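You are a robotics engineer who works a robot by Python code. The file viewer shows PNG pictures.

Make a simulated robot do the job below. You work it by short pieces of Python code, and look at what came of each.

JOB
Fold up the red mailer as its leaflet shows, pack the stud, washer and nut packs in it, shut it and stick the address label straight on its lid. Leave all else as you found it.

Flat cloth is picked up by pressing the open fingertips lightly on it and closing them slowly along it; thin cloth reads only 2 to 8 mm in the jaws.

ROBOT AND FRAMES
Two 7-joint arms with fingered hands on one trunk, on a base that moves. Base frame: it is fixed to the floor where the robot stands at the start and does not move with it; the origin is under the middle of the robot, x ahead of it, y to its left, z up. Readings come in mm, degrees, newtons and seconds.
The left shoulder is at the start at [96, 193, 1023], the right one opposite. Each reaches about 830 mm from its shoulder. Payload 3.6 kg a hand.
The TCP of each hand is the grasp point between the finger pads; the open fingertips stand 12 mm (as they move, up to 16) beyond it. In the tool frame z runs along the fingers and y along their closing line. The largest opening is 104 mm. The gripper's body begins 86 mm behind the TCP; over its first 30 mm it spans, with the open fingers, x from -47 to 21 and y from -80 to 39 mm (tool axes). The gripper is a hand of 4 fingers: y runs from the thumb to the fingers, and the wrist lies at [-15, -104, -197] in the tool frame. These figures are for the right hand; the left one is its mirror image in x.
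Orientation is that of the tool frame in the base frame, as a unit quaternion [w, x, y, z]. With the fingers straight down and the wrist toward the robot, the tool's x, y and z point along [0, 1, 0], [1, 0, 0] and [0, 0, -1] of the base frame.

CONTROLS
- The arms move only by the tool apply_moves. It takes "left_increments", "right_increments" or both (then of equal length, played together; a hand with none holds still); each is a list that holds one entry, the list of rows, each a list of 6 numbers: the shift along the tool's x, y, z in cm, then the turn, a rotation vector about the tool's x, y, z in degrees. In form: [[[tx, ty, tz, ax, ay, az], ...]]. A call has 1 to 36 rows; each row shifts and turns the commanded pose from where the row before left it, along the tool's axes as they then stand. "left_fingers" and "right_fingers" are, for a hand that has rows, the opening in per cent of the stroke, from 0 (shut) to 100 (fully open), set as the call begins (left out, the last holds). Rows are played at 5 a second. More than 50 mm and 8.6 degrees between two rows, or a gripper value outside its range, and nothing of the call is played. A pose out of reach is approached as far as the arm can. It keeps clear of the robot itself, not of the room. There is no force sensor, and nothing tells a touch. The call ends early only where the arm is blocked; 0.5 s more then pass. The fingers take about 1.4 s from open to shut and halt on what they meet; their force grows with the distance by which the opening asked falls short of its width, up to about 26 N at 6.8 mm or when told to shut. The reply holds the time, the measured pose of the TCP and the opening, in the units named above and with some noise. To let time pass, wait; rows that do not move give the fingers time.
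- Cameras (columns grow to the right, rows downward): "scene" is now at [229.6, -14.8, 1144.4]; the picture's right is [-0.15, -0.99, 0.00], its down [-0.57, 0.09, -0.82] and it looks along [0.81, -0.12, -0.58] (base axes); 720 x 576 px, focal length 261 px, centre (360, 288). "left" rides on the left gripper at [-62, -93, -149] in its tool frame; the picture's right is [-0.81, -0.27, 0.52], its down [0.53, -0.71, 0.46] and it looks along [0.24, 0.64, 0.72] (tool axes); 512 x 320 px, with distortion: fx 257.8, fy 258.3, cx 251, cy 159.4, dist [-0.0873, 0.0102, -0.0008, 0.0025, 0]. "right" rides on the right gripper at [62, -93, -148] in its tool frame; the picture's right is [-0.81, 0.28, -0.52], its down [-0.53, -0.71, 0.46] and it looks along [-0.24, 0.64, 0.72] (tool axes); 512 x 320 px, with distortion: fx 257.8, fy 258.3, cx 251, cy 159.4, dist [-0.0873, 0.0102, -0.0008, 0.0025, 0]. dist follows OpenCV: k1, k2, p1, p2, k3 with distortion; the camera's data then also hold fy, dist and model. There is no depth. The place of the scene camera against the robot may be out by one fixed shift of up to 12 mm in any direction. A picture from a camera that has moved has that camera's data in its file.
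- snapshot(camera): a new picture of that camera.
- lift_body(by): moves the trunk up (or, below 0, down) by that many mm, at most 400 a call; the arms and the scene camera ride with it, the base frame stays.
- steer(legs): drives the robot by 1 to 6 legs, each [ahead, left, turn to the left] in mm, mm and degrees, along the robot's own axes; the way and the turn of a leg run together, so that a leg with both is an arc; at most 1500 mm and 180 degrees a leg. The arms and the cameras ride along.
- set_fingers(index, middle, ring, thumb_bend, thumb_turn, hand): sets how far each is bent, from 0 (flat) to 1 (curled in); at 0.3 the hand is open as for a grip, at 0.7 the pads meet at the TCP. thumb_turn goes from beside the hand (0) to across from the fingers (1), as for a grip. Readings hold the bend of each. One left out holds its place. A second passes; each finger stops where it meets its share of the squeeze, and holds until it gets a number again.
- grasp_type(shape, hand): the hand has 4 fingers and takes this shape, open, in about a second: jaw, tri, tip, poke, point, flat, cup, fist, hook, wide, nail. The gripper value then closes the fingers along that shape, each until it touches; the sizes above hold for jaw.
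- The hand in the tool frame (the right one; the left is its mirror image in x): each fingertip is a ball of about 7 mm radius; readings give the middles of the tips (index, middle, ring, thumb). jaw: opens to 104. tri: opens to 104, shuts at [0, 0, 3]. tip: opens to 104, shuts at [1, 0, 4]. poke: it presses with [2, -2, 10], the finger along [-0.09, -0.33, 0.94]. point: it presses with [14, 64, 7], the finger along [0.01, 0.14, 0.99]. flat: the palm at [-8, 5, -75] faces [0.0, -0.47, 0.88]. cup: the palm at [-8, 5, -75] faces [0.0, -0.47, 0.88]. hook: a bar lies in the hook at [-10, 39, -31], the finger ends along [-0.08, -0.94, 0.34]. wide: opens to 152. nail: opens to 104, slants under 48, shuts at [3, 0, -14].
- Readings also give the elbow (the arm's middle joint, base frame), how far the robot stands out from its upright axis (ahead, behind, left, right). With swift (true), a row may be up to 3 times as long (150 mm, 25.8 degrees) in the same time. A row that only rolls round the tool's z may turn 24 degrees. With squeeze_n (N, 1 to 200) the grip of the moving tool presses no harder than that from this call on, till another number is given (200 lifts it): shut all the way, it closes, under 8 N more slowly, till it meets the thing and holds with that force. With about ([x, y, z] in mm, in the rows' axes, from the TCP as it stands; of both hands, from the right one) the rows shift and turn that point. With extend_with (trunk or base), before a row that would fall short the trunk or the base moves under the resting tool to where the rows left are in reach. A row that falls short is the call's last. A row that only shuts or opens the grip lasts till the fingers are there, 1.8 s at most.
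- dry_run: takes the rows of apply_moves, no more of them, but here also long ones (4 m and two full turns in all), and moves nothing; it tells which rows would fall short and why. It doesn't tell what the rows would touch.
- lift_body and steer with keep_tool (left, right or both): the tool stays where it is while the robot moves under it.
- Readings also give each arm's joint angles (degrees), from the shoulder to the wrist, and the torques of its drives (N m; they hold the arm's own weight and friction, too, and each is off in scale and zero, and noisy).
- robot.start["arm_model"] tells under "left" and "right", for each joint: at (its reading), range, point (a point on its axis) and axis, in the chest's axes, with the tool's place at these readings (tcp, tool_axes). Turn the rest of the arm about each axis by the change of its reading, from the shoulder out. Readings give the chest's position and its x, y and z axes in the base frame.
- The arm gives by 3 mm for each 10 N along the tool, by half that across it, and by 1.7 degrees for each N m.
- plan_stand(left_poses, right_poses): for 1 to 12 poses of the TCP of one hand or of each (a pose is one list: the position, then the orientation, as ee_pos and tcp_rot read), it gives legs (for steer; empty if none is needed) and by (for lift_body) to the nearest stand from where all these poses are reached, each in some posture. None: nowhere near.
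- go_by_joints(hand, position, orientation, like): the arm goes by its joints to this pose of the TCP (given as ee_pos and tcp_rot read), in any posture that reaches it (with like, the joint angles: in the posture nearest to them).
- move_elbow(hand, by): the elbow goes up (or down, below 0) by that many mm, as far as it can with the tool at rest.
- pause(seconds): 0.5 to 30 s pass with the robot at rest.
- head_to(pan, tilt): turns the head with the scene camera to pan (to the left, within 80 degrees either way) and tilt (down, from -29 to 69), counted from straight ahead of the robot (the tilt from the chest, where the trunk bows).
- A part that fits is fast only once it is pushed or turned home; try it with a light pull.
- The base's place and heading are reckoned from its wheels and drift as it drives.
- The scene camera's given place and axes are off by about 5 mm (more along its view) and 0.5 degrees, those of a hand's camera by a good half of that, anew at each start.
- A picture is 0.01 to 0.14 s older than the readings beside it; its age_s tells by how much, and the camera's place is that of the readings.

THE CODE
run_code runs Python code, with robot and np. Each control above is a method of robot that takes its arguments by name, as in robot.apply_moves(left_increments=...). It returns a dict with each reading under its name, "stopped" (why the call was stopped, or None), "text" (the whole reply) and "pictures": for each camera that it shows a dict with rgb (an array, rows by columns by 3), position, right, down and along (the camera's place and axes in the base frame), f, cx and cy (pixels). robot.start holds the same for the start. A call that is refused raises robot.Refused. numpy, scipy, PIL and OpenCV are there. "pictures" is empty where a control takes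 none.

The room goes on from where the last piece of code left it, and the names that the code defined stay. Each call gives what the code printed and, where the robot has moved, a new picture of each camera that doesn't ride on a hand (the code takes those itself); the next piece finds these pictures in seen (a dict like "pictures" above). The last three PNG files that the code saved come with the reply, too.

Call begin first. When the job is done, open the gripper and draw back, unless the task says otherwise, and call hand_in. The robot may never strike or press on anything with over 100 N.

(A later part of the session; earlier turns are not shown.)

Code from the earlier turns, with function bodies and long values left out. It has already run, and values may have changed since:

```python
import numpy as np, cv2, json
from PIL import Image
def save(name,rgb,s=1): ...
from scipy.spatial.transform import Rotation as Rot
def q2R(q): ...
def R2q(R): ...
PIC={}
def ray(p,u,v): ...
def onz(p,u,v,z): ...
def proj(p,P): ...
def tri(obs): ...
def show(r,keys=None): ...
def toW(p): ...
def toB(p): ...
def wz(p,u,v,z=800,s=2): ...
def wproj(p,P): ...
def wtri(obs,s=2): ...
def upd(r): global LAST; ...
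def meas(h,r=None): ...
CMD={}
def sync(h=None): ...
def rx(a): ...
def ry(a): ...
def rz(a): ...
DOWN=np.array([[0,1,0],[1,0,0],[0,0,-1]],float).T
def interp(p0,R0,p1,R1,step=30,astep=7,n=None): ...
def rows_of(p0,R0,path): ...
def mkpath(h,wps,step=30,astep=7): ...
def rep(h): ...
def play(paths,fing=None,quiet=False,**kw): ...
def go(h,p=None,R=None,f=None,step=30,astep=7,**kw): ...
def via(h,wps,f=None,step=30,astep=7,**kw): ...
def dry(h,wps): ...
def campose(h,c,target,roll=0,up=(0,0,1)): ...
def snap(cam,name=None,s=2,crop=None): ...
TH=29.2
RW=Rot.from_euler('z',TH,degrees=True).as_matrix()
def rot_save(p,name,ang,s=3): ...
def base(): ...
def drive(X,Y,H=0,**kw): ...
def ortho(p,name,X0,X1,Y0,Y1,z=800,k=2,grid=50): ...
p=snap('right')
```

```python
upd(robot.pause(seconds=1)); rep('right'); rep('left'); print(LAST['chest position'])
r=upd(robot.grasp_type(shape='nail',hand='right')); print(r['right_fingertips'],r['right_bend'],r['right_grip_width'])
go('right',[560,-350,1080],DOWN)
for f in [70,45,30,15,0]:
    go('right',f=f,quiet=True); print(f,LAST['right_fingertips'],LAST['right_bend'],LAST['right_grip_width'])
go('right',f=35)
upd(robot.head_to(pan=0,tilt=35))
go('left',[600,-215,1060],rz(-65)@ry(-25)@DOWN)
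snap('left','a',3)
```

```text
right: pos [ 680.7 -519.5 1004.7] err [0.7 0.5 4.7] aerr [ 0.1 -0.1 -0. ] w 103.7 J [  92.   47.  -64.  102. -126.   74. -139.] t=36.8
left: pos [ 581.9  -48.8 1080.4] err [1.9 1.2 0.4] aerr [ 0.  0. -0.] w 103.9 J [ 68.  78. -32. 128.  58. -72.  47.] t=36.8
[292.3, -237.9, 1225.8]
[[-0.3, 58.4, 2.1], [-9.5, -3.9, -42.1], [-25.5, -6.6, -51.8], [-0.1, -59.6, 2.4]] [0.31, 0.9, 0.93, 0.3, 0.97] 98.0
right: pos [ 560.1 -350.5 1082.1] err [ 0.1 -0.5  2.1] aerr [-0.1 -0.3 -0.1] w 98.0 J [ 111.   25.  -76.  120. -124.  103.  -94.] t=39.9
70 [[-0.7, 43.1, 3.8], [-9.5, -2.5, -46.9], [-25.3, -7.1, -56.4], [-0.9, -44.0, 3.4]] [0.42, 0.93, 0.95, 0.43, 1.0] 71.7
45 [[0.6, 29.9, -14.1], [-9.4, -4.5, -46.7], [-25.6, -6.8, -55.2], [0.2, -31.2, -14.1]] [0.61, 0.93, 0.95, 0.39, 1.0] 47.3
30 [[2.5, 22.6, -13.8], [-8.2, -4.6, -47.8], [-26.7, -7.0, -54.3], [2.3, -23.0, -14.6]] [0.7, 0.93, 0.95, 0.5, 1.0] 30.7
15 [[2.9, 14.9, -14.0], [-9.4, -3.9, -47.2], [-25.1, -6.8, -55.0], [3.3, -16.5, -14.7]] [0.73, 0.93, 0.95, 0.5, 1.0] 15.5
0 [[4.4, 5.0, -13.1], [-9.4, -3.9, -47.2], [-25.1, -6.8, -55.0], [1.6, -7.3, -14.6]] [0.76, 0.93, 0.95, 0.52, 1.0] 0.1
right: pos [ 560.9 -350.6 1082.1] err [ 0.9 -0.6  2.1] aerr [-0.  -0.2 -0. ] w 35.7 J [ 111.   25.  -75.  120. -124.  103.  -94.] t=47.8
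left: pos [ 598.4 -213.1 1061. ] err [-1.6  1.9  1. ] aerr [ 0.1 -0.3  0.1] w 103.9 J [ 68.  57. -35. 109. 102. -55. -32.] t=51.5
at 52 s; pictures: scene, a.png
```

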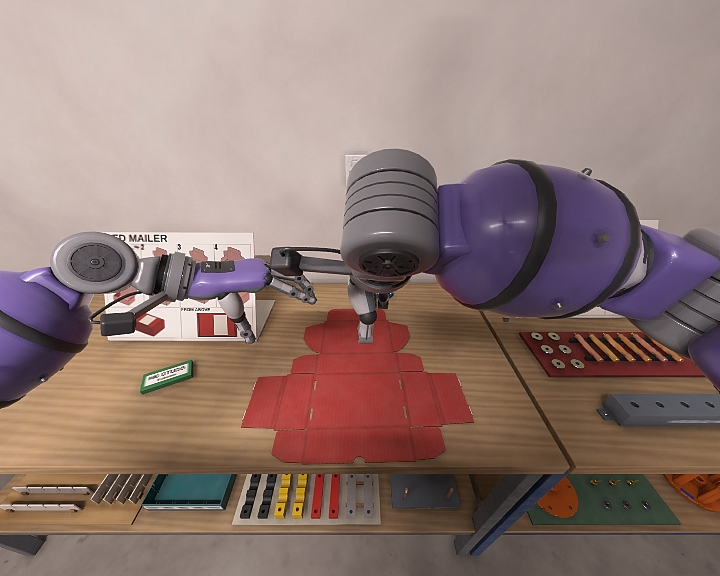

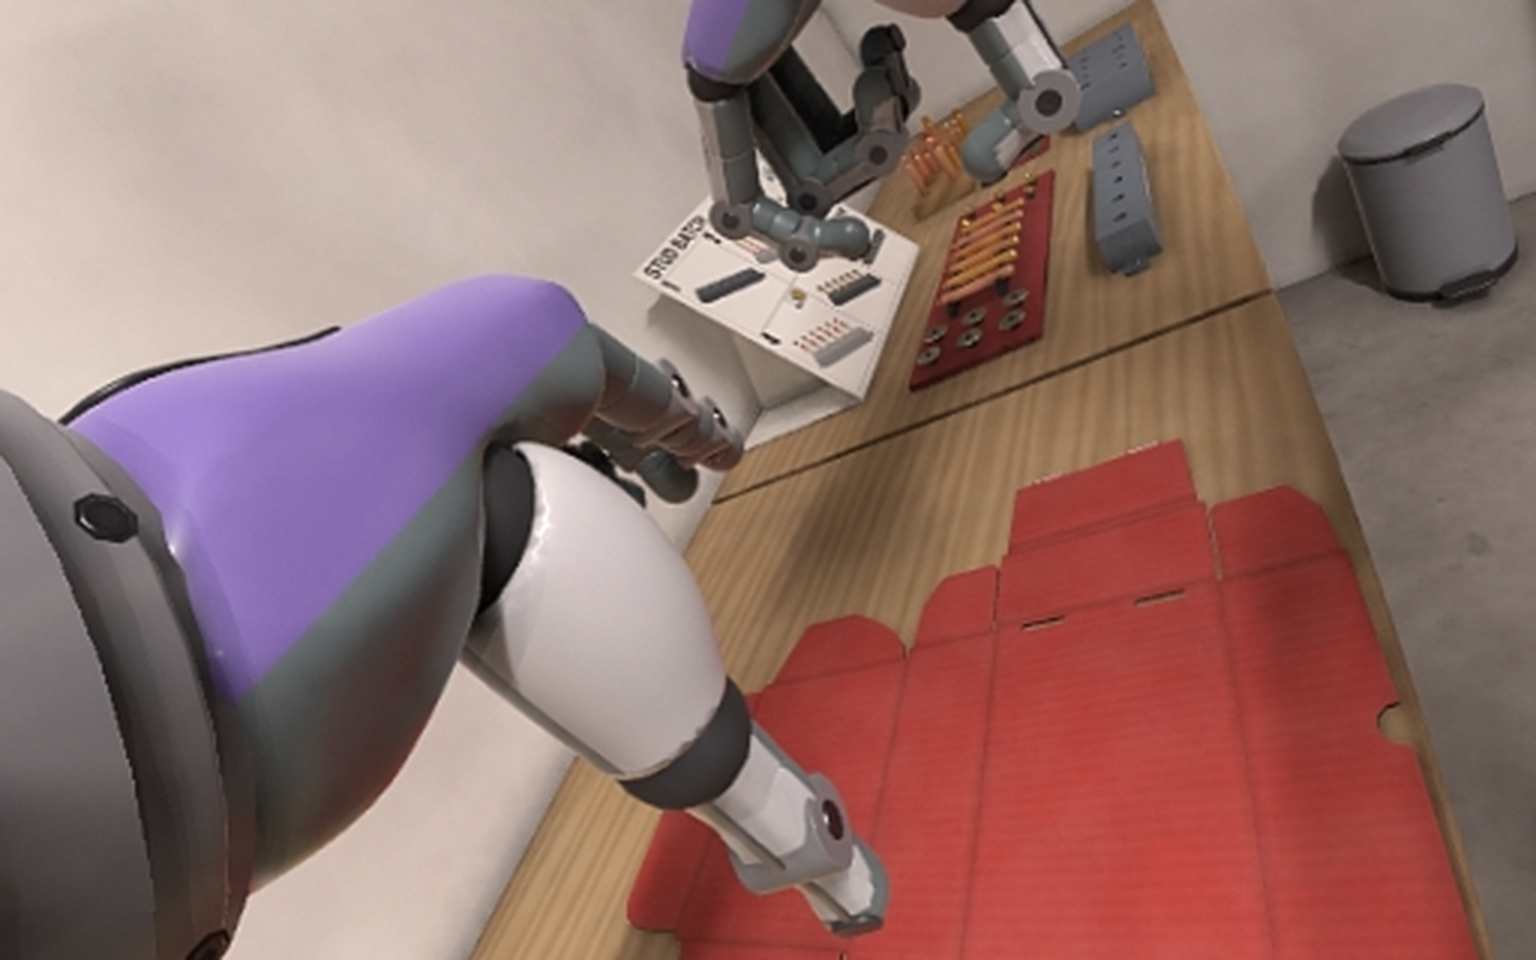

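```python
go('left',[580,-80,1050],ry(-10)@DOWN)
sync()
go('right',[560,-450,1000]); 
for i in range(3):
    go('right',[660,-450,1000]); go('right',[660,-450,900]); go('right',[560,-450,1000])
print('slow')
for i in range(2):
    go('right',[660,-450,1000],step=8); go('right',[660,-450,900],step=8); go('right',[560,-450,1000],step=8)
print(LAST['text'])
```

```text
left: pos [ 580.4  -78.6 1050.9] err [0.4 1.4 0.9] aerr [-0.1 -0.  -0.1] w 103.9 J [ 65.  73. -34. 131.  50. -74.  51.] t=54.0
right: pos [ 560.9 -449.5  999.1] err [ 0.9  0.5 -0.9] aerr [-0.   0.   0.2] w 35.8 J [ 104.   46.  -85.  129. -133.   88.  -98.] t=55.5
right: pos [ 660.8 -448.2  997.4] err [ 0.8  1.8 -2.6] aerr [0. 0. 0.] w 35.8 J [ 105.   39.  -84.  106. -130.   78. -111.] t=56.7
right: pos [ 658.8 -451.8  894.2] err [-1.2 -1.8 -5.8] aerr [-0.1 -0.1 -0. ] w 35.8 J [  95.   38.  -89.  102. -142.   69. -106.] t=57.9
right: pos [ 558.7 -448.3  997.1] err [-1.3  1.7 -2.9] aerr [ 0.1 -0.4  0. ] w 35.8 J [ 104.   46.  -85.  130. -133.   88.  -97.] t=59.3
right: pos [ 658.6 -449.4  996.4] err [-1.4  0.6 -3.6] aerr [0.1 0.1 0.1] w 35.8 J [ 105.   39.  -84.  107. -130.   79. -111.] t=60.6
right: pos [ 659.  -449.6  897.1] err [-1.   0.4 -2.9] aerr [0.1 0.1 0.1] w 35.8 J [  95.   38.  -89.  102. -142.   70. -106.] t=61.8
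right: pos [ 559.2 -449.2  996. ] err [-0.8  0.8 -4. ] aerr [ 0.  -0.3  0.1] w 35.8 J [ 103.   46.  -83.  130. -134.   89.  -98.] t=63.2
right: pos [ 661.9 -452.   995.6] err [ 1.9 -2.  -4.4] aerr [0.  0.2 0.1] w 35.8 J [ 104.   39.  -83.  106. -131.   78. -111.] t=64.5
right: pos [ 662.4 -448.   897.9] err [ 2.4  2.  -2.1] aerr [-0.   0.   0.1] w 35.8 J [  95.   37.  -88.  101. -142.   70. -107.] t=65.6
right: pos [ 559.8 -449.   996.8] err [-0.2  1.  -3.2] aerr [-0.  -0.2  0.1] w 35.8 J [ 102.   46.  -83.  130. -134.   89.  -98.] t=67.1
slow
right: pos [ 661.2 -448.6  998.4] err [ 1.2  1.4 -1.6] aerr [-0.1  0.1  0.1] w 35.8 J [ 103.   39.  -82.  106. -131.   79. -112.] t=70.0
right: pos [ 661.1 -449.5  897. ] err [ 1.1  0.5 -3. ] aerr [ 0.2 -0.   0.1] w 35.8 J [  94.   38.  -87.  101. -142.   70. -108.] t=73.0
right: pos [ 563.4 -449.3  999.7] err [ 3.4  0.7 -0.3] aerr [ 0.1 -0.1  0.1] w 35.8 J [ 102.   46.  -82.  129. -133.   89.  -99.] t=77.0
right: pos [ 662.1 -449.4  997.8] err [ 2.1  0.6 -2.2] aerr [-0.   0.   0.2] w 35.8 J [ 104.   39.  -82.  106. -131.   79. -112.] t=80.0
right: pos [ 661.5 -447.2  898.1] err [ 1.5  2.8 -1.9] aerr [ 0.1 -0.1  0.2] w 35.8 J [  94.   37.  -87.  101. -142.   70. -108.] t=83.0
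right: pos [ 563.4 -451.4 1000.8] err [ 3.4 -1.4  0.8] aerr [ 0.1 -0.1  0.2] w 35.8 J [ 102.   46.  -82.  129. -133.   89.  -99.] t=87.0
clock: 87.0
left_ee_pos: [545.3, 216.6, 1051.6]
left_tcp_rot: [0.044, 0.505, 0.859, 0.074]
left_grip_width: 103.9
left_shape: jaw
left_bend: [0.3, 0.3, 0.3, 0.3, 0.97]
left_fingertips: [[-6.2, 57.9, 3.1], [10.8, 58.9, 4.2], [27.5, 59.8, 0.3], [-0.8, -57.9, 2.0]]
left_joint angles: [66.4, 73.4, -35.5, 131.1, 50.2, -74.2, 51.9]
left_joint torques: [8.83, 6.93, 6.23, 0.4, -0.61, 0.5, 0.12]
left_elbow: [149.0, 238.9, 1156.2]
right_ee_pos: [712.0, -119.2, 1000.8]
right_tcp_rot: [0.001, 0.505, 0.863, 0.002]
right_grip_width: 35.8
right_shape: nail
right_bend: [0.67, 0.93, 0.95, 0.47, 1.0]
right_fingertips: [[1.7, 24.9, -14.2], [-9.4, -3.9, -47.2], [-25.1, -6.8, -55.0], [1.9, -26.6, -15.4]]
right_joint angles: [102.4, 45.8, -82.3, 129.1, -133.0, 89.1, -98.8]
right_joint torques: [11.38, 0.46, 7.81, 0.29, -0.42, -0.06, -0.1]
right_elbow: [704.5, -459.9, 1177.4]
right joints allow a turn about the tool's z of: [290.0, -50.0]
trunk travel left (down, up): [-448.0, 88.0]
robot x, y, heading: [259.8, -256.3, 29.0]
stands out: [553.0, 260.0, 561.0, 461.0]
chest position: [290.9, -238.0, 1226.5]
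chest axes: [[0.802, 0.4455, -0.3978], [-0.4856, 0.8742, 0.0], [0.3478, 0.1932, 0.9175]]
head pan, tilt: [0.0, 35.0]
at 87 s; pictures: scene
```

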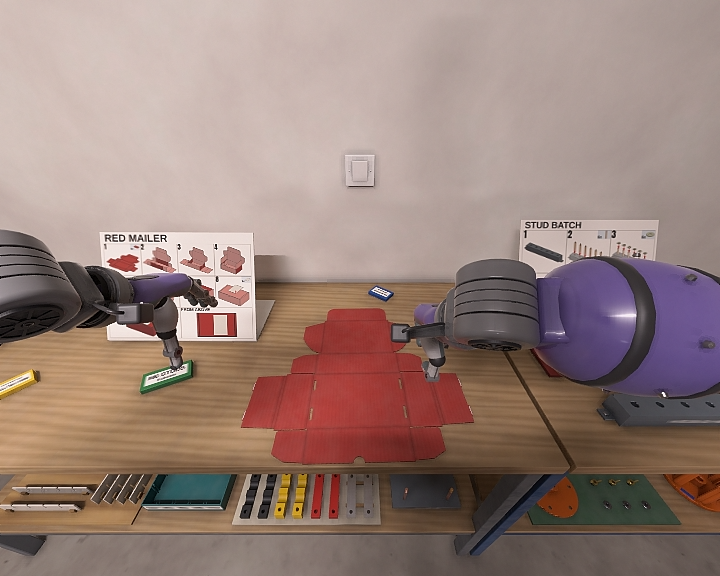

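```python
for i in range(3):
    sync('right'); go('right',[560,-450,1000],DOWN)
for i in range(6):
    go('right',[560,-450,1000-2*(i+1)])
for i in range(4):
    go('right',[560,-450,988-10*(i+1)])
```

```text
right: pos [ 559.  -449.4  999.3] err [-1.   0.6 -0.7] aerr [-0.1  0.4 -0. ] w 35.8 J [ 102.   46.  -82.  129. -133.   89.  -99.] t=87.5
right: pos [ 560.6 -449.4  999.7] err [ 0.6  0.6 -0.3] aerr [ 0.  -0.3 -0.1] w 35.8 J [ 102.   46.  -82.  130. -133.   90.  -98.] t=88.0
right: pos [ 559.1 -448.9 1000.9] err [-0.9  1.1  0.9] aerr [ 0.  -0.3 -0.1] w 35.8 J [ 102.   46.  -82.  130. -133.   90.  -98.] t=88.4
right: pos [ 558.6 -450.   997.4] err [-1.4 -0.  -0.6] aerr [0.1 0.2 0. ] w 35.8 J [ 102.   46.  -82.  129. -133.   89.  -99.] t=89.0
right: pos [ 558.8 -450.2  996.5] err [-1.2 -0.2  0.5] aerr [0.1 0.2 0. ] w 35.8 J [ 102.   46.  -82.  129. -133.   89.  -99.] t=89.5
right: pos [ 557.3 -451.2  992.8] err [-2.7 -1.2 -1.2] aerr [0.1 0.2 0. ] w 35.8 J [ 102.   46.  -83.  130. -133.   89.  -98.] t=90.1
right: pos [ 558.8 -450.8  992.4] err [-1.2 -0.8  0.4] aerr [0.1 0.2 0. ] w 35.8 J [ 101.   46.  -83.  129. -134.   89.  -98.] t=90.5
right: pos [ 558.4 -450.5  989.2] err [-1.6 -0.5 -0.8] aerr [0.1 0.2 0. ] w 35.8 J [ 101.   46.  -83.  129. -134.   89.  -98.] t=91.1
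right: pos [ 558.4 -448.9  987.3] err [-1.6  1.1 -0.7] aerr [0.1 0.2 0. ] w 35.8 J [ 101.   46.  -83.  129. -134.   89.  -98.] t=91.6
right: pos [ 557.9 -449.4  976.2] err [-2.1  0.6 -1.8] aerr [0.1 0.2 0. ] w 35.8 J [ 100.   46.  -84.  129. -136.   88.  -98.] t=92.3
right: pos [ 559.  -448.8  967.1] err [-1.   1.2 -0.9] aerr [0.1 0.2 0. ] w 35.8 J [  99.   46.  -85.  128. -138.   87.  -98.] t=92.9
right: pos [ 559.6 -449.6  957.4] err [-0.4  0.4 -0.6] aerr [0.1 0.2 0. ] w 35.8 J [  98.   46.  -86.  128. -139.   86.  -97.] t=93.5
right: pos [ 559.4 -449.   947. ] err [-0.6  1.  -1. ] aerr [ 0.1  0.2 -0. ] w 35.8 J [  96.   46.  -86.  128. -141.   85.  -97.] t=94.1
at 94 s; pictures: scene
```

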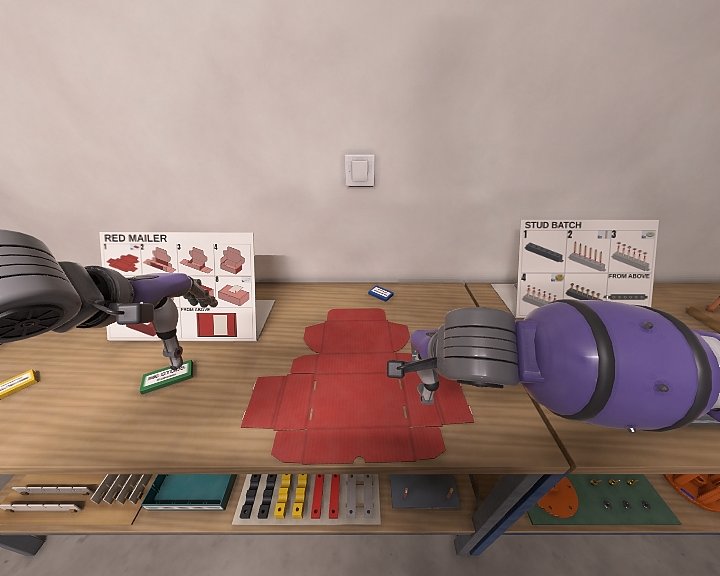

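```python
def trim(h,g=0.35):
    p,R=meas(h); pc,Rc=CMD[h]
    CMD[h]=(pc+g*(p-pc), Rot.from_rotvec(g*Rot.from_matrix(R@Rc.T).as_rotvec()).as_matrix()@Rc)
def gof(h,*a,**k):
    ok=go(h,*a,**k)
    if ok: trim(h)
    return ok
print(toW(seen['scene']['position']))
R=rz(90)@DOWN
print(dry('right',[([470,-350,1150],R)]))
gof('right',[540,-400,1100])
gof('right',[470,-350,1180],rz(90)@rx(0)@DOWN,f=44)
p=snap('scene'); uv=wproj(p,CMD['right'][0])[0]; print(uv)
c=[int(uv[0]-90),int(uv[1]-110),int(uv[0]+90),int(uv[1]+30)]
snap('scene','a',6,c); snap('right','b',3,[200,90,400,300])
```

```text
[ 276.4 -349.9 1347. ]
right hand would fall short: row 1 (row 1: joint 7 at its end (1 is at the shoulder); short by 42.0 mm and 16.0 degrees; another posture of the arm reaches the last pose; with extend_with the robot looks for a place from which the rows are in reach)
right fingertips at the last pose, as now bent (base frame): [[566.0, -56.0, 1164.0], [590.0, -76.0, 1197.0], [606.0, -70.0, 1205.0], [591.0, -100.0, 1165.0]]
right: pos [ 542.2 -397.3 1099. ] err [ 2.2  2.7 -1. ] aerr [0.1 0.2 0. ] w 35.8 J [ 114.   34.  -75.  127. -117.  102.  -94.] t=95.7
right: pos [ 478.3 -357.4 1169. ] err [  8.3  -7.4 -11. ] aerr [  0.2   0.2 -11.7] w 45.1 J [ 101.   30.  -44.  119.  -85.   93. -173.] t=98.8
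[362.2 315.8]
at 99 s; pictures: scene, a.png, b.png
```

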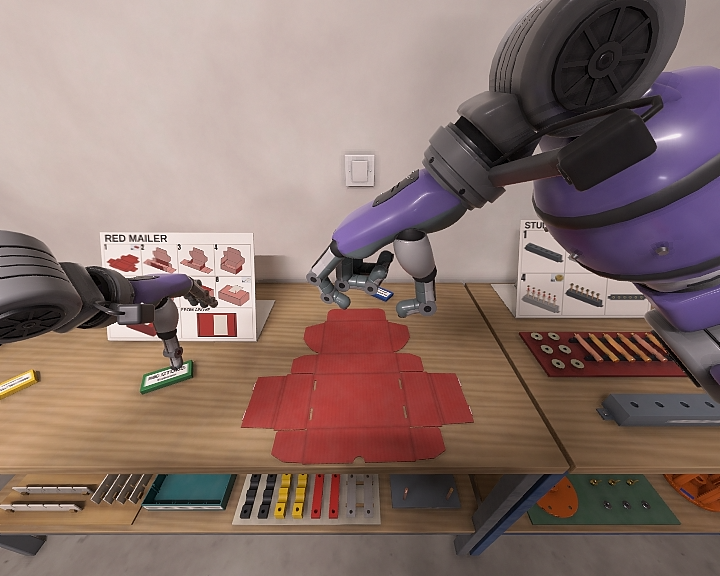

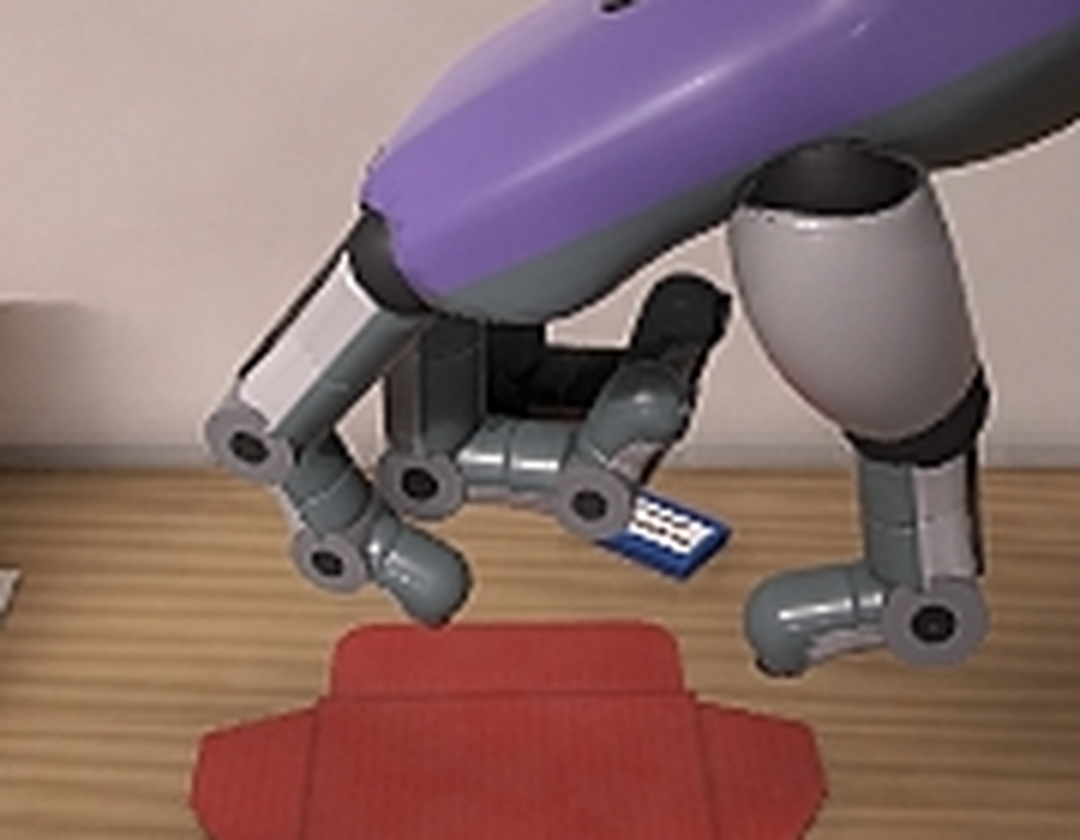

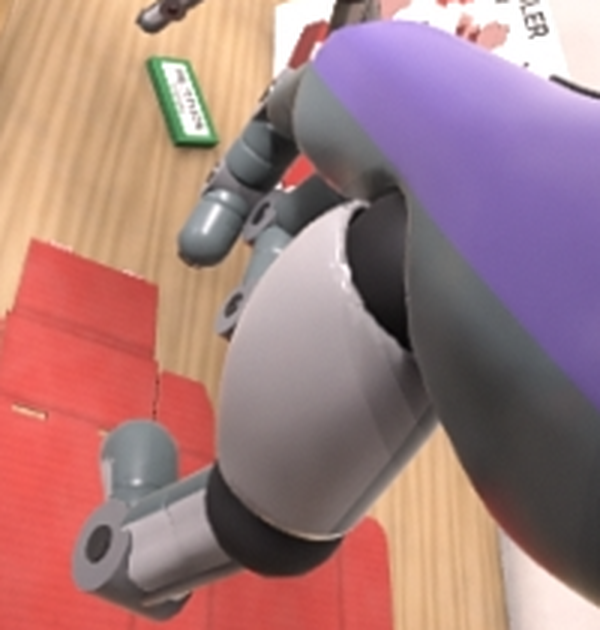

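```python
sync('right')
gof('right',[560,-560,1150],rz(30)@ry(-10)@DOWN)
def gj(h,p,R,like):
    r=upd(robot.go_by_joints(hand=h,position=[float(x) for x in toB(p)],orientation=[float(x) for x in R2q(RW@R)],like=like))
    CMD[h]=(np.array(p,float),R); print(r['stopped']); rep(h); trim(h,0.5)
gj('right',[560,-560,1150],rz(30)@ry(-10)@DOWN,[85,65,-40,115,70,-75,20])
```

```text
right: pos [ 561.7 -559.4 1151.1] err [1.7 0.6 1.1] aerr [-0.2 -0.1 -0.1] w 45.1 J [  82.   66.  -29.  126. -100.   80. -159.] t=100.9
None
right: pos [ 560.8 -560.5 1149.8] err [ 0.8 -0.5 -0.2] aerr [-0.1 -0.1 -0.2] w 45.1 J [ 87.  69. -37. 126.  81. -75.  22.] t=105.5
at 106 s; pictures: scene
```

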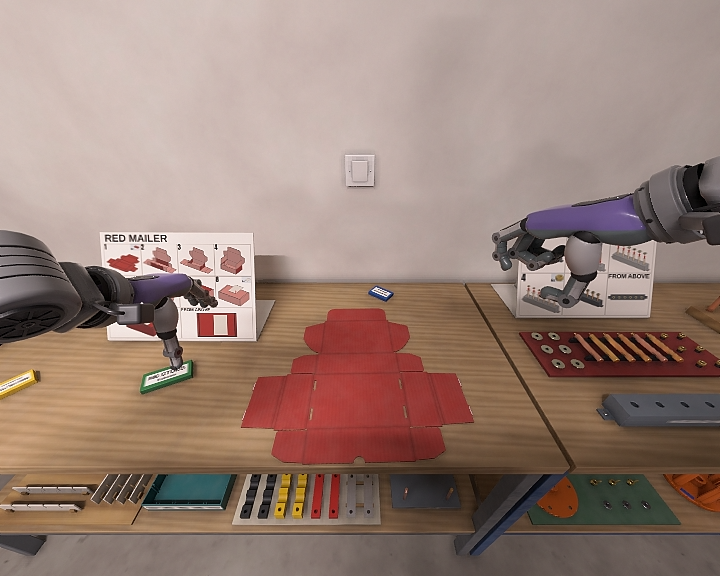

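```python
R=ry(10)@rz(90)@rx(0)@DOWN
R=rx(20)@R
print(R)
print(dry('right',[([500,-400,1230],R)]))
def planeview(p,O,ea,eb,a0,a1,b0,b1,k=3,grid=20):
    A,B=np.meshgrid(np.arange(a0,a1,1/k),np.arange(b0,b1,1/k))
    P=O+A.reshape(-1,1)*ea+B.reshape(-1,1)*eb
    uv=wproj(p,P).astype(np.float32).reshape(A.shape+(2,))
    im=np.ascontiguousarray(cv2.remap(p['rgb'],uv[...,0]-0.5,uv[...,1]-0.5,cv2.INTER_CUBIC))
    for a in range(int(np.ceil(a0/grid)*grid),a1,grid):
        cv2.putText(im,str(a),(int((a-a0)*k)-10,10),0,0.35,(255,255,0),1)
        for b in range(int(np.ceil(b0/grid)*grid),b1,grid):
            cv2.drawMarker(im,(int((a-a0)*k),int((b-b0)*k)),(0,255,255),cv2.MARKER_CROSS,5,1)
    for b in range(int(np.ceil(b0/grid)*grid),b1,grid): cv2.putText(im,str(b),(0,int((b-b0)*k)),0,0.35,(255,255,0),1)
    return im
```

```text
[[-1.   0.  -0.2]
 [-0.1  0.9  0.3]
 [ 0.2  0.3 -0.9]]
every row is in reach
right fingertips at the last pose, as now bent (base frame): [[621.0, -84.0, 1254.0], [655.0, -114.0, 1271.0], [672.0, -109.0, 1275.0], [649.0, -134.0, 1234.0]]
at 106 s; pictures: scene
```

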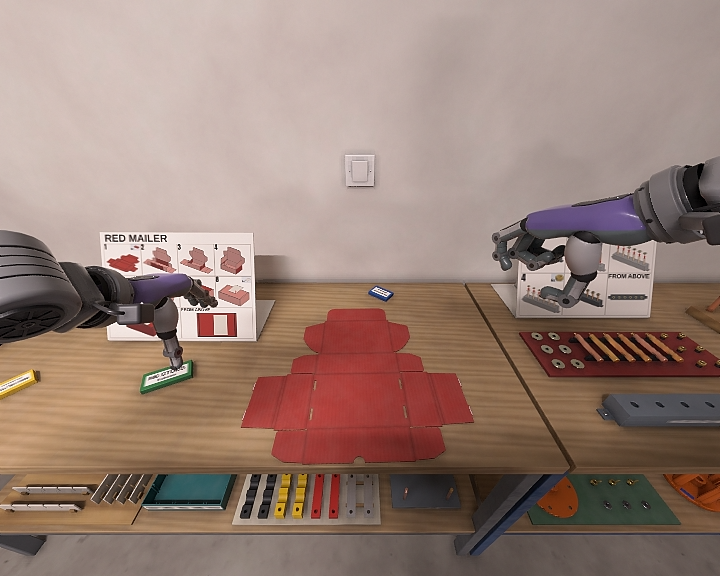

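```python
R=ry(18)@rx(20)@rz(90)@DOWN
gof('right',[480,-370,1260],R)
upd(robot.head_to(pan=0,tilt=0))
ims=[]
def prof(lbl):
    p=snap('scene'); O,Rm=CMD['right']
    im=planeview(p,O,-Rm[:,1],Rm[:,2],-110,110,-130,30,k=2)
    cv2.putText(im,lbl,(30,300),0,0.6,(0,0,255),2); ims.append(im); print(lbl,LAST['right_fingertips'],LAST['right_bend'])
prof('nail44')
go('right',f=20,quiet=True); prof('nail20')
upd(robot.grasp_type(shape='jaw',hand='right')); go('right',f=100,quiet=True); prof('jaw100')
go('right',f=40,quiet=True); prof('jaw40')
go('right',f=0,quiet=True); prof('jaw0')
upd(robot.grasp_type(shape='poke',hand='right')); prof('poke')
upd(robot.grasp_type(shape='point',hand='right')); prof('point')
upd(robot.grasp_type(shape='flat',hand='right')); prof('flat')
upd(robot.grasp_type(shape='wide',hand='right')); prof('wide')
Image.fromarray(np.vstack([np.hstack(ims[i:i+3]) for i in (0,3,6)])).save('a.png')
```

```text
right: pos [ 479.6 -372.2 1261.3] err [-0.4 -2.2  1.3] aerr [-0.2 -0.   0.4] w 45.1 J [101.  32. -35. 102. 120. -87.  -3.] t=107.8
nail44 [[1.4, 29.8, -14.3], [-9.4, -3.9, -47.2], [-25.1, -6.8, -55.0], [1.3, -29.6, -14.9]] [0.61, 0.93, 0.95, 0.4, 1.0]
nail20 [[3.1, 17.8, -13.4], [-9.4, -3.9, -47.2], [-25.1, -6.8, -55.0], [2.6, -18.5, -15.2]] [0.72, 0.93, 0.95, 0.5, 1.0]
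jaw100 [[5.2, 58.4, 2.8], [-11.2, 59.2, 4.7], [-27.2, 60.2, 0.3], [-0.8, -60.3, 1.8]] [0.3, 0.3, 0.3, 0.3, 0.97]
jaw40 [[6.2, 27.1, 4.1], [-11.0, 28.2, 4.0], [-26.2, 29.1, -0.3], [-0.2, -28.3, 2.8]] [0.54, 0.54, 0.54, 0.54, 1.0]
jaw0 [[5.7, 3.5, 5.5], [-11.2, 3.0, 3.8], [-26.0, 2.7, 1.0], [0.3, -6.8, 3.0]] [0.68, 0.71, 0.71, 0.7, 1.0]
poke [[2.1, 4.2, 4.2], [-9.2, -2.8, -44.9], [-24.9, -6.8, -48.9], [11.5, -0.8, -38.5]] [0.68, 0.92, 0.91, 1.0, 0.94]
point [[14.4, 64.8, -0.7], [-9.7, -8.0, -55.1], [-24.5, -9.8, -59.2], [18.8, 32.2, -25.4]] [0.27, 0.99, 0.98, 0.98, 0.62]
flat [[11.6, 94.5, -23.0], [-11.0, 98.8, -12.8], [-31.5, 88.3, -15.3], [42.4, 55.9, -47.0]] [0.02, 0.06, 0.09, 0.32, 0.06]
wide [[6.8, 81.8, -13.6], [-11.2, 85.4, -14.4], [-27.9, 85.6, -18.1], [9.9, -74.4, -9.3]] [0.14, 0.15, 0.1, 0.0, 0.78]
at 121 s; pictures: scene, a.png
```

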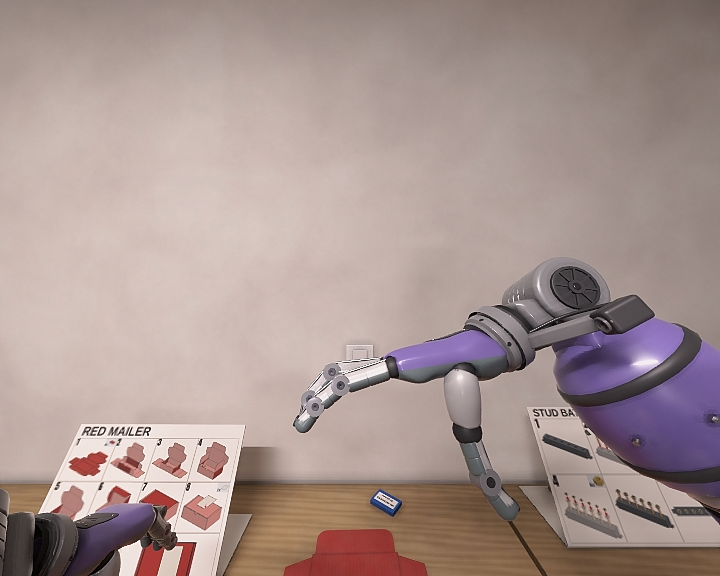

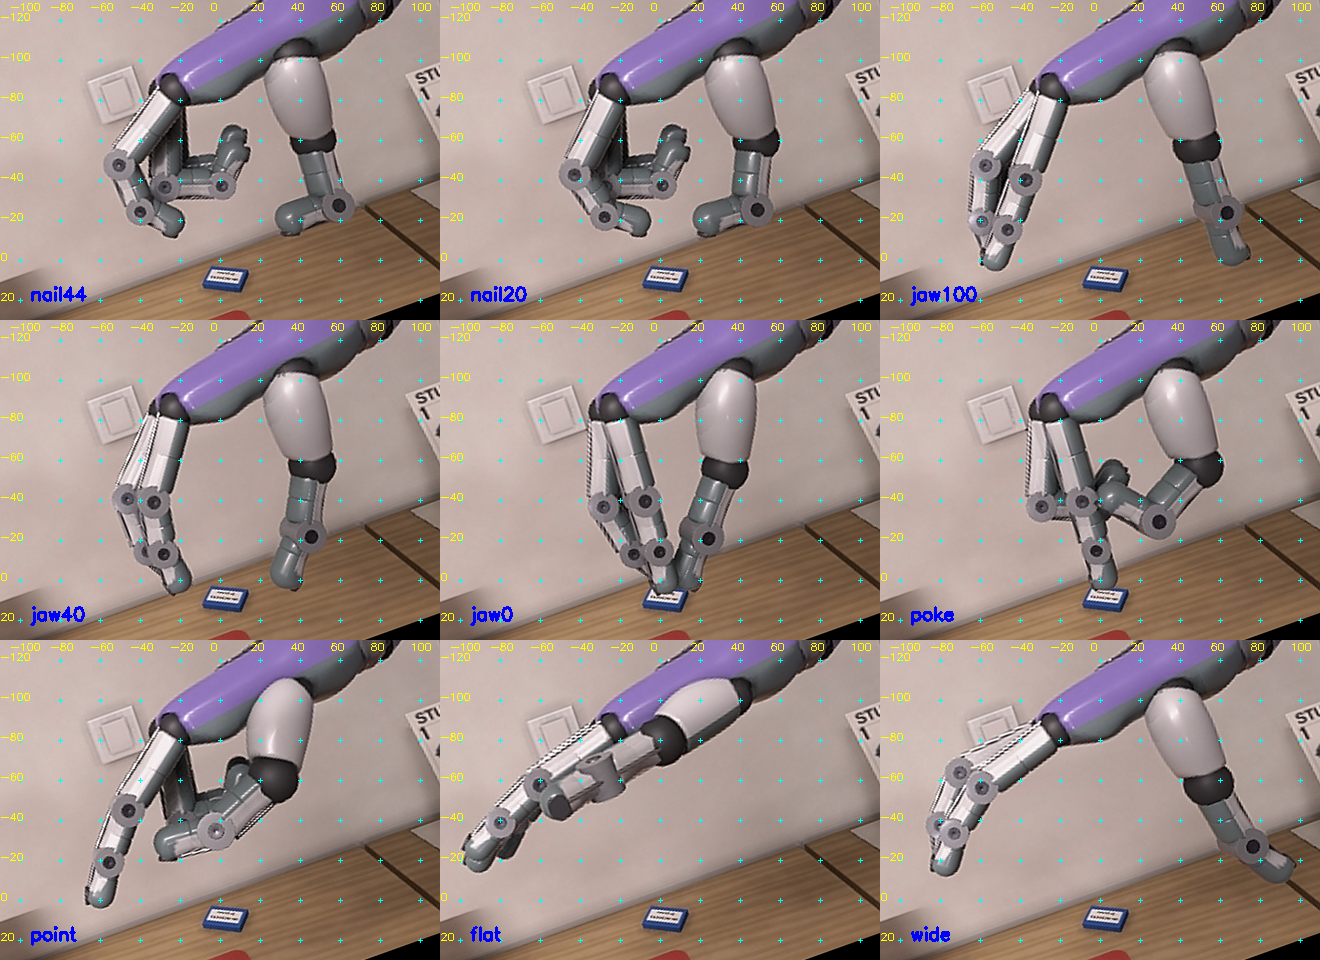

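```python
AM=robot.start['arm_model']
def fk(h,q,r=None):
    r=r or LAST; m=AM[h]; R=np.eye(3); t=np.zeros(3); pts=[];axs=[]
    for i in range(7):
        a=np.array(m['axis'][i]); a=a/np.linalg.norm(a); c=np.array(m['point'][i])
        pts.append(R@c+t); axs.append(R@a)
        Ri=Rot.from_rotvec(a*np.radians(q[i]-m['at'][i])).as_matrix()
        t=R@(c-Ri@c)+t; R=R@Ri
    C=RW.T@np.array(r['chest axes']).T; o=toW(r['chest position'])
    p=C@(R@np.array(m['tcp'])+t)+o; Rt=C@R@np.array(m['tool_axes']).T
    return p,Rt,np.array([C@x+o for x in pts]),np.array([C@a for a in axs])
def jac(h,r=None):
    r=r or LAST
    p,Rt,pts,axs=fk(h,r[h+'_joint angles'],r)
    return np.array([np.cross(axs[i],(p-pts[i])/1000) for i in range(7)])  # 7x3
def tq(h): return np.array(LAST[h+'_joint torques'])
def force(h,t0):  # force the tool exerts
    return np.linalg.lstsq(jac(h),tq(h)-t0,rcond=None)[0]
print(fk('left',LAST['left_joint angles'])[0],meas('left')[0])
upd(robot.grasp_type(shape='nail',hand='right'))
gof('right',[560,-560,1080],rz(10)@DOWN,f=44)
upd(robot.head_to(pan=0,tilt=55))
upd(robot.grasp_type(shape='poke',hand='left'))
RL=rz(-90)@DOWN
print(dry('left',[([650,-290,900],RL),([650,-290,812],RL)]))
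gof('left',[650,-290,900],RL); gof('left',[650,-290,850]); gof('left',[650,-290,830]); gof('left',[650,-290,824])
t0=tq('left')
for z in np.arange(822,809,-2):
    go('left',[650,-290,z],quiet=True); print(z,meas('left')[0],force('left',t0),tq('left')-t0,LAST['left_fingertips'][0])
    if force('left',t0)[2]<-8: break
```

```text
[ 581.2  -79.9 1049.6] [ 581.8  -77.  1051.6]
right: pos [ 562.1 -560.2 1078.7] err [ 2.1 -0.2 -1.3] aerr [ 0.3  0.2 -0. ] w 45.1 J [ 89.  64. -49. 128.  66. -86.  47.] t=125.2
every row is in reach
left fingertips at the last pose, as now bent (base frame): [[708.0, 60.0, 808.0], [715.0, 70.0, 853.0], [727.0, 82.0, 861.0], [700.0, 58.0, 850.0]]
left: pos [ 650.1 -288.9  898.4] err [ 0.1  1.1 -1.6] aerr [-0.   0.4 -0.2] w 0.1 J [ 81.  26. -56.  70.  88. -76. -58.] t=131.6
left: pos [ 649.1 -291.9  849.4] err [-0.9 -1.9 -0.6] aerr [-0.1  0.3  0.2] w 0.1 J [ 78.  23. -56.  64.  86. -72. -64.] t=132.4
left: pos [ 650.2 -289.9  831.1] err [0.2 0.1 1.1] aerr [-0.1  0.2  0.1] w 0.1 J [ 78.  23. -58.  62.  87. -70. -66.] t=132.9
left: pos [ 650.1 -291.3  823. ] err [ 0.1 -1.3 -1. ] aerr [-0.1  0.1  0.1] w 0.1 J [ 77.  22. -58.  61.  87. -70. -66.] t=133.6
822 [ 650.3 -290.6  820.3] [ 0.2  0.2 -1.1] [-0.7  0.2  0.2 -0.5  0.1  0.  -0. ] [-2.0, 1.6, 2.9]
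820 [ 651.  -289.4  818.8] [ 0.8 -1.3 -1.7] [-0.6 -0.7  0.1 -0.4  0.   0.  -0. ] [-2.0, 1.6, 2.9]
818 [ 650.8 -290.1  817.6] [ 1.  -1.2 -1.9] [-0.6 -0.6  0.  -0.5  0.   0.  -0. ] [-2.0, 1.6, 2.9]
816 [ 650.4 -289.8  816.3] [ 0.5 -0.9 -1.1] [-0.3 -0.6 -0.  -0.2  0.   0.  -0. ] [-2.0, 1.6, 2.9]
814 [ 650.  -289.7  815. ] [-0.2  0.2 -2. ] [-1.3  0.3 -0.3 -0.4 -0.1 -0.  -0.1] [-2.0, 1.6, 2.9]
812 [ 650.3 -289.5  814.8] [ 1.1 -1.2 -6.6] [-2.7 -0.3 -1.6 -1.5 -0.5 -0.2 -0.1] [-3.0, 0.1, 2.6]
810 [ 649.  -291.1  814.2] [ 1.9 -0.2 -8.5] [-3.3  0.5 -1.9 -2.3 -0.9 -0.1 -0.2] [-3.1, -0.7, 1.9]
at 138 s; pictures: scene
```

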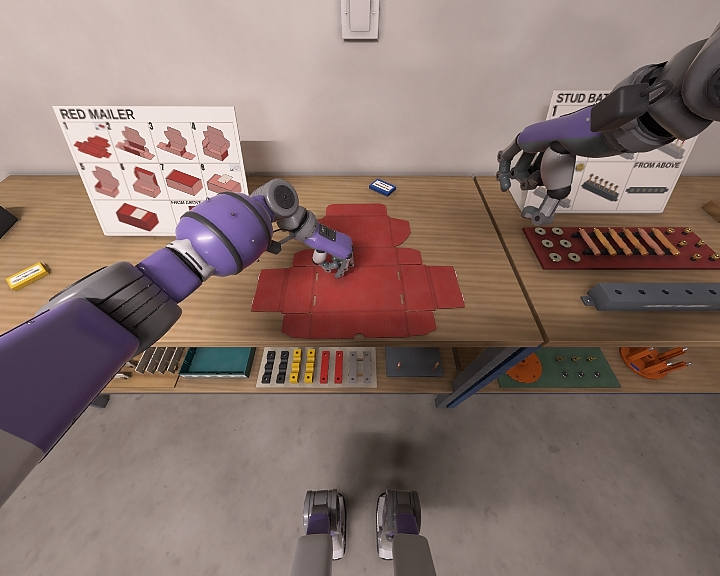

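```python
go('left',[650,-295,850])
upd(robot.grasp_type(shape='jaw',hand='left')); go('left',f=60)
def press(h,fmax=6,zmin=800,dz=1.5,verbose=True):
    t0=tq(h); p=CMD[h][0].copy(); out=[]
    while p[2]>zmin:
        p=p-[0,0,dz]; go(h,p,quiet=True); F=force(h,t0); out.append((round(p[2],1),round(meas(h)[0][2],1),round(F[2],1)))
        if F[2]<-fmax: break
    if verbose: print(h,'press',[tuple(map(float,o)) for o in out],LAST[h+'_fingertips'])
gof('left',[650,-295,830]); gof('left',[650,-295,821]); press('left',7,808)
gof('right',[505,-410,900],DOWN); gof('right',[505,-410,830])
p=snap('right','a',2); ortho(p,'b',450,700,-500,-250,z=802,k=3,grid=20)
```

```text
left: pos [ 649.5 -293.6  847.6] err [-0.5  1.4 -2.4] aerr [ 0.2 -0.1  0.1] w 0.1 J [ 78.  23. -57.  65.  86. -72. -63.] t=138.7
left: pos [ 649.4 -293.6  847.3] err [-0.6  1.4 -2.7] aerr [ 0.  -0.1  0.1] w 62.3 J [ 78.  23. -57.  65.  87. -72. -63.] t=141.1
left: pos [ 650.  -293.8  829.1] err [-0.   1.2 -0.9] aerr [0.1 0.  0.1] w 62.5 J [ 77.  22. -57.  62.  86. -70. -66.] t=141.7
left: pos [ 649.3 -294.   820.4] err [-0.7  1.  -0.6] aerr [ 0.  -0.1  0.1] w 62.5 J [ 76.  22. -57.  61.  86. -70. -66.] t=142.3
left press [(819.3, 819.7, -0.3), (817.8, 818.1, 1.0), (816.3, 815.8, -0.5), (814.8, 815.7, -0.7), (813.3, 815.5, -2.2), (811.8, 815.3, -5.0), (810.3, 814.5, -8.1)] [[-6.4, 37.7, 4.0], [11.4, 38.4, 3.7], [27.4, 38.7, -1.0], [0.1, -39.3, 2.5]]
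right: pos [ 504.1 -406.2  900.8] err [-0.9  3.8  0.8] aerr [-0.2  0.  -0.3] w 45.1 J [ 72.  36. -75. 132.  21. -99.  80.] t=148.3
right: pos [ 505.2 -409.4  828.6] err [ 0.2  0.6 -1.4] aerr [-0.1 -0.1  0.1] w 45.1 J [ 67.  37. -80. 124.  12. -89.  82.] t=149.4
at 149 s; pictures: scene, a.png, b.png
```

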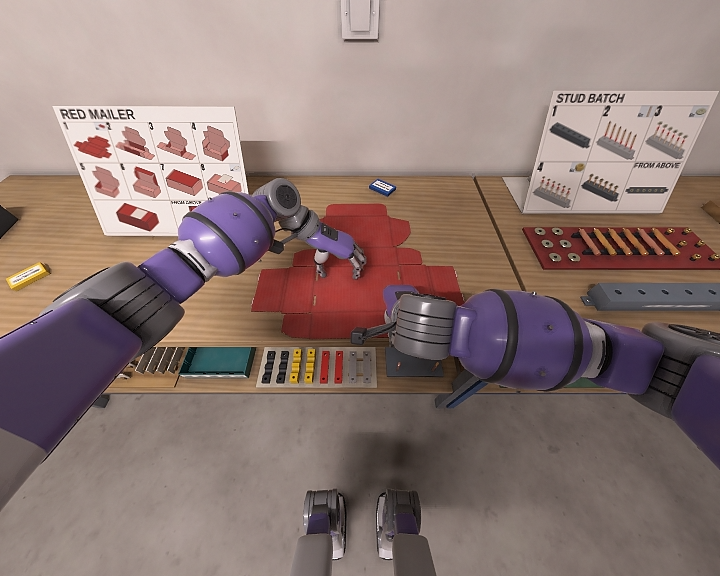

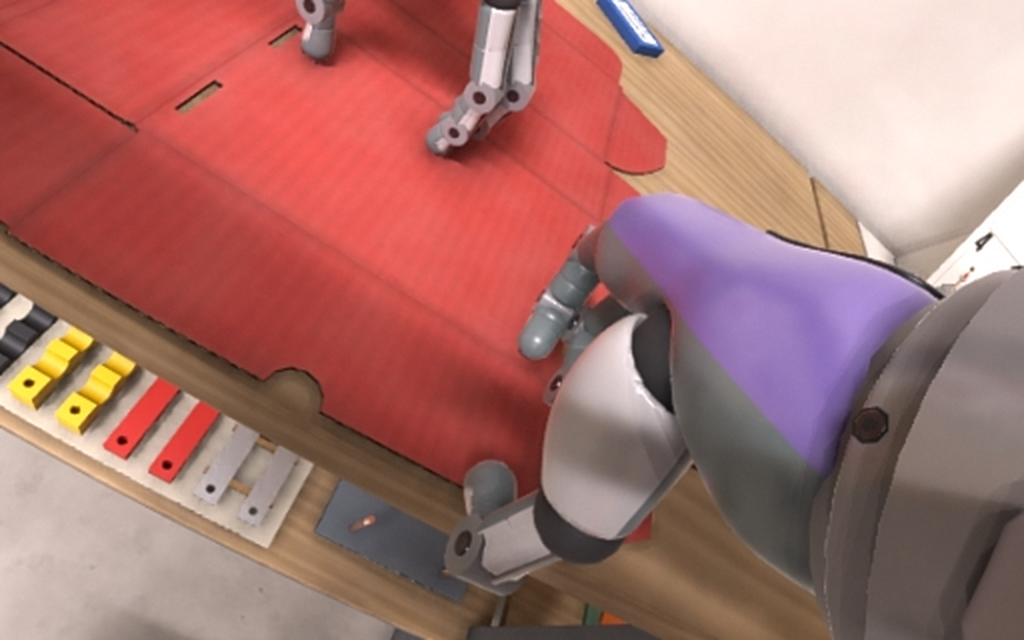

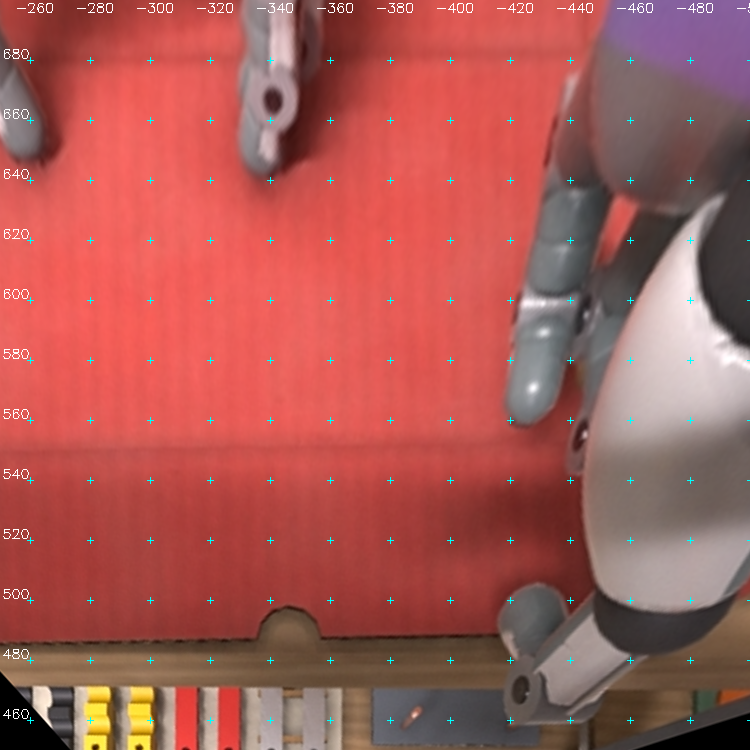

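```python
def rel(h,d,R=None,**k): return go(h,CMD[h][0]+np.array(d,float),R,**k)
rel('left',[20,0,0],step=4)
Rn=ry(-6)@DOWN
gof('right',[518,-410,815],Rn)
gof('right',[518,-410,806],Rn)
press('right',3,785,1.5)
p=snap('right','a',2); ortho(p,'b',450,700,-500,-250,z=802,k=3,grid=20)
```

```text
left: pos [ 668.2 -295.8  814. ] err [-1.5 -1.1  3.7] aerr [-0.1  0.1 -0.1] w 50.0 J [ 79.  17. -56.  50.  87. -70. -73.] t=150.9
right: pos [ 519.5 -409.1  815. ] err [1.5 0.9 0. ] aerr [-0.3  0.2 -0.1] w 45.1 J [ 64.  37. -82. 122.   3. -85.  84.] t=151.6
right: pos [ 519.2 -409.2  805.6] err [ 1.2  0.8 -0.4] aerr [ 0.1 -0.2 -0.1] w 45.1 J [ 63.  37. -83. 120.   1. -83.  84.] t=152.4
right press [(804.4, 805.1, -2.6), (802.9, 803.0, -1.6), (801.4, 802.6, 0.6), (799.9, 800.1, 0.7), (798.4, 799.8, -1.2), (796.9, 799.7, -5.8)] [[0.0, 30.3, -13.9], [-8.5, -2.7, -47.9], [-25.1, -6.9, -55.0], [1.5, -31.0, -15.4]]
at 156 s; pictures: scene, a.png, b.png
```

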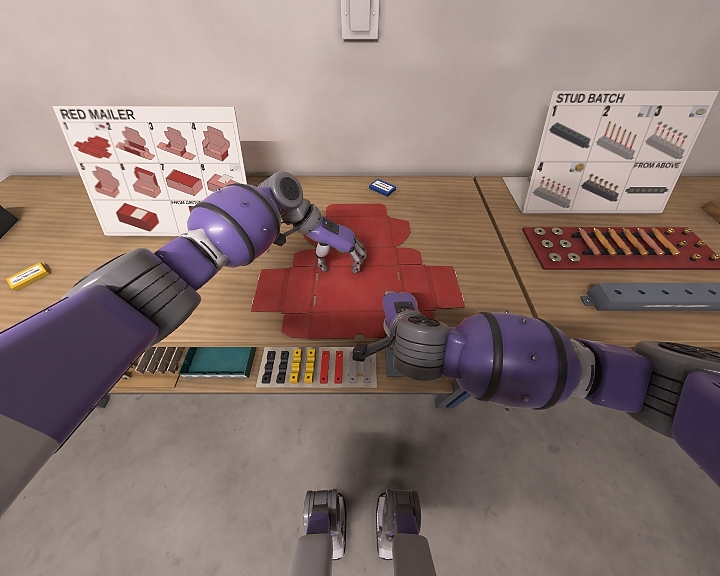

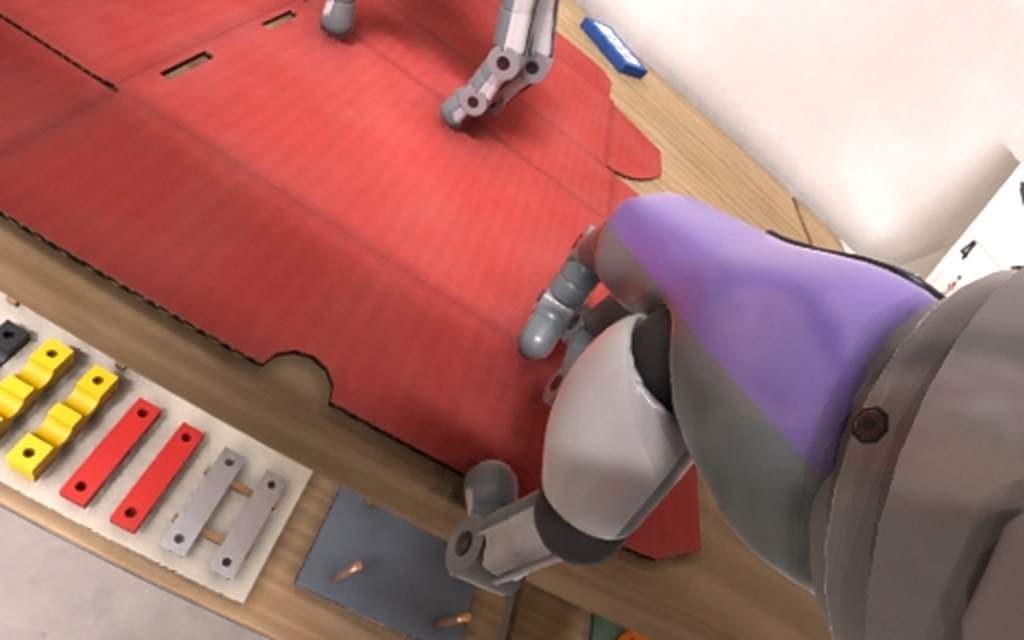

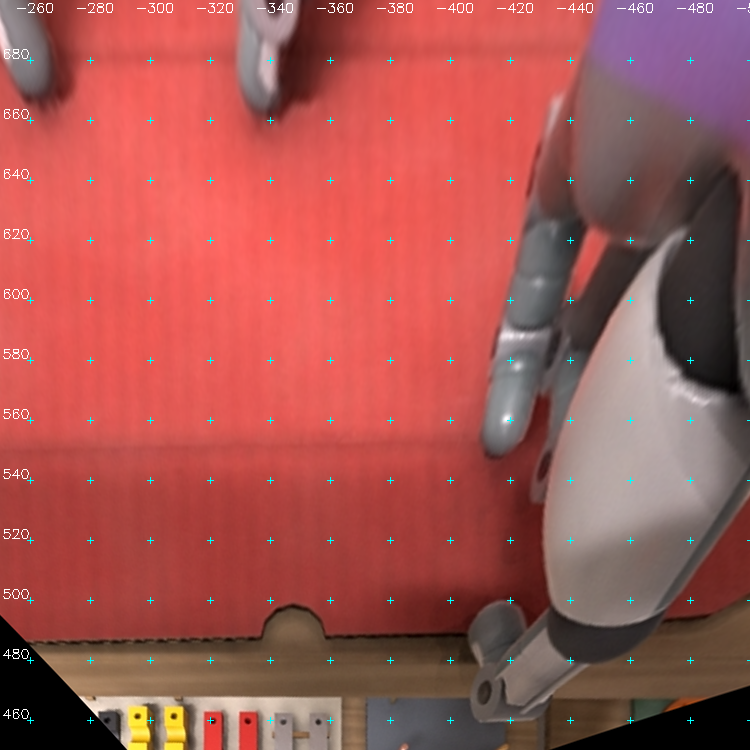

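```python
rel('left',[0,0,8]); rel('left',[-20,0,0]); press('left',7,806)
rel('right',[0,0,8]); rel('right',[-7,0,0]); press('right',2.5,790,1)
t0=tq('right')
ims=[]
for i in range(6):
    rel('right',[2,0,0],quiet=True); print(meas('right')[0],force('right',t0),LAST['right_fingertips'][3])
    ims.append(snap('right')['rgb'][150:310,130:310])
save('a.png',np.vstack([np.hstack(ims[:3]),np.hstack(ims[3:])]),2.5)
```

```text
left: pos [ 668.9 -295.2  819.6] err [-0.9 -0.6  1.3] aerr [0.2 0.  0. ] w 60.6 J [ 79.  18. -56.  52.  86. -71. -71.] t=156.3
left: pos [ 648.6 -295.9  818.7] err [-1.2 -1.3  0.4] aerr [0.2 0.  0. ] w 62.5 J [ 77.  22. -58.  61.  87. -69. -66.] t=157.1
left press [(816.8, 816.9, -0.5), (815.3, 814.3, 0.3), (813.8, 814.0, -1.5), (812.3, 813.8, -3.6), (810.8, 815.0, -7.6)] [[-5.6, 38.3, 4.1], [10.7, 37.1, 3.9], [27.4, 38.7, -1.0], [-0.5, -39.9, 3.1]]
right: pos [ 516.2 -409.9  805.8] err [-2.2 -0.2  0.9] aerr [ 0.1 -0.1 -0. ] w 45.5 J [ 63.  37. -83. 120.   1. -84.  84.] t=160.8
right: pos [ 509.5 -409.7  805.5] err [-2.   0.   0.6] aerr [ 0.  -0.1 -0.1] w 44.0 J [ 62.  37. -83. 122.  -0. -84.  84.] t=161.5
right press [(803.9, 803.9, 3.4), (802.9, 803.2, 0.8), (801.9, 801.9, 2.3), (800.9, 801.3, 1.2), (799.9, 800.7, -0.1), (798.9, 799.6, 1.6), (797.9, 799.2, 0.1), (796.9, 797.8, 0.4), (795.9, 797.7, 0.2), (794.9, 797.6, -0.8), (793.9, 796.0, -3.8)] [[0.0, 30.3, -13.9], [-8.5, -2.7, -47.9], [-25.1, -6.9, -55.0], [1.3, -29.5, -14.8]]
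[ 509.4 -410.9  796.4] [ 0.7 -1.   1.4] [0.8, -31.2, -15.0]
[ 511.1 -411.7  796.5] [ 3.2  0.4 -0.5] [0.8, -31.2, -15.0]
[ 515.3 -410.7  796. ] [ 1.4 -0.5  1.6] [0.8, -31.2, -15.0]
[ 515.6 -411.   795.8] [ 5.4  0.5 -0.4] [0.8, -31.2, -15.0]
[ 517.  -410.8  796.8] [ 6.5  0.7 -2.6] [0.8, -31.2, -15.0]
[ 517.3 -410.6  797.1] [ 8.5  1.3 -4.1] [0.9, -32.3, -14.2]
at 171 s; pictures: scene, a.png
```

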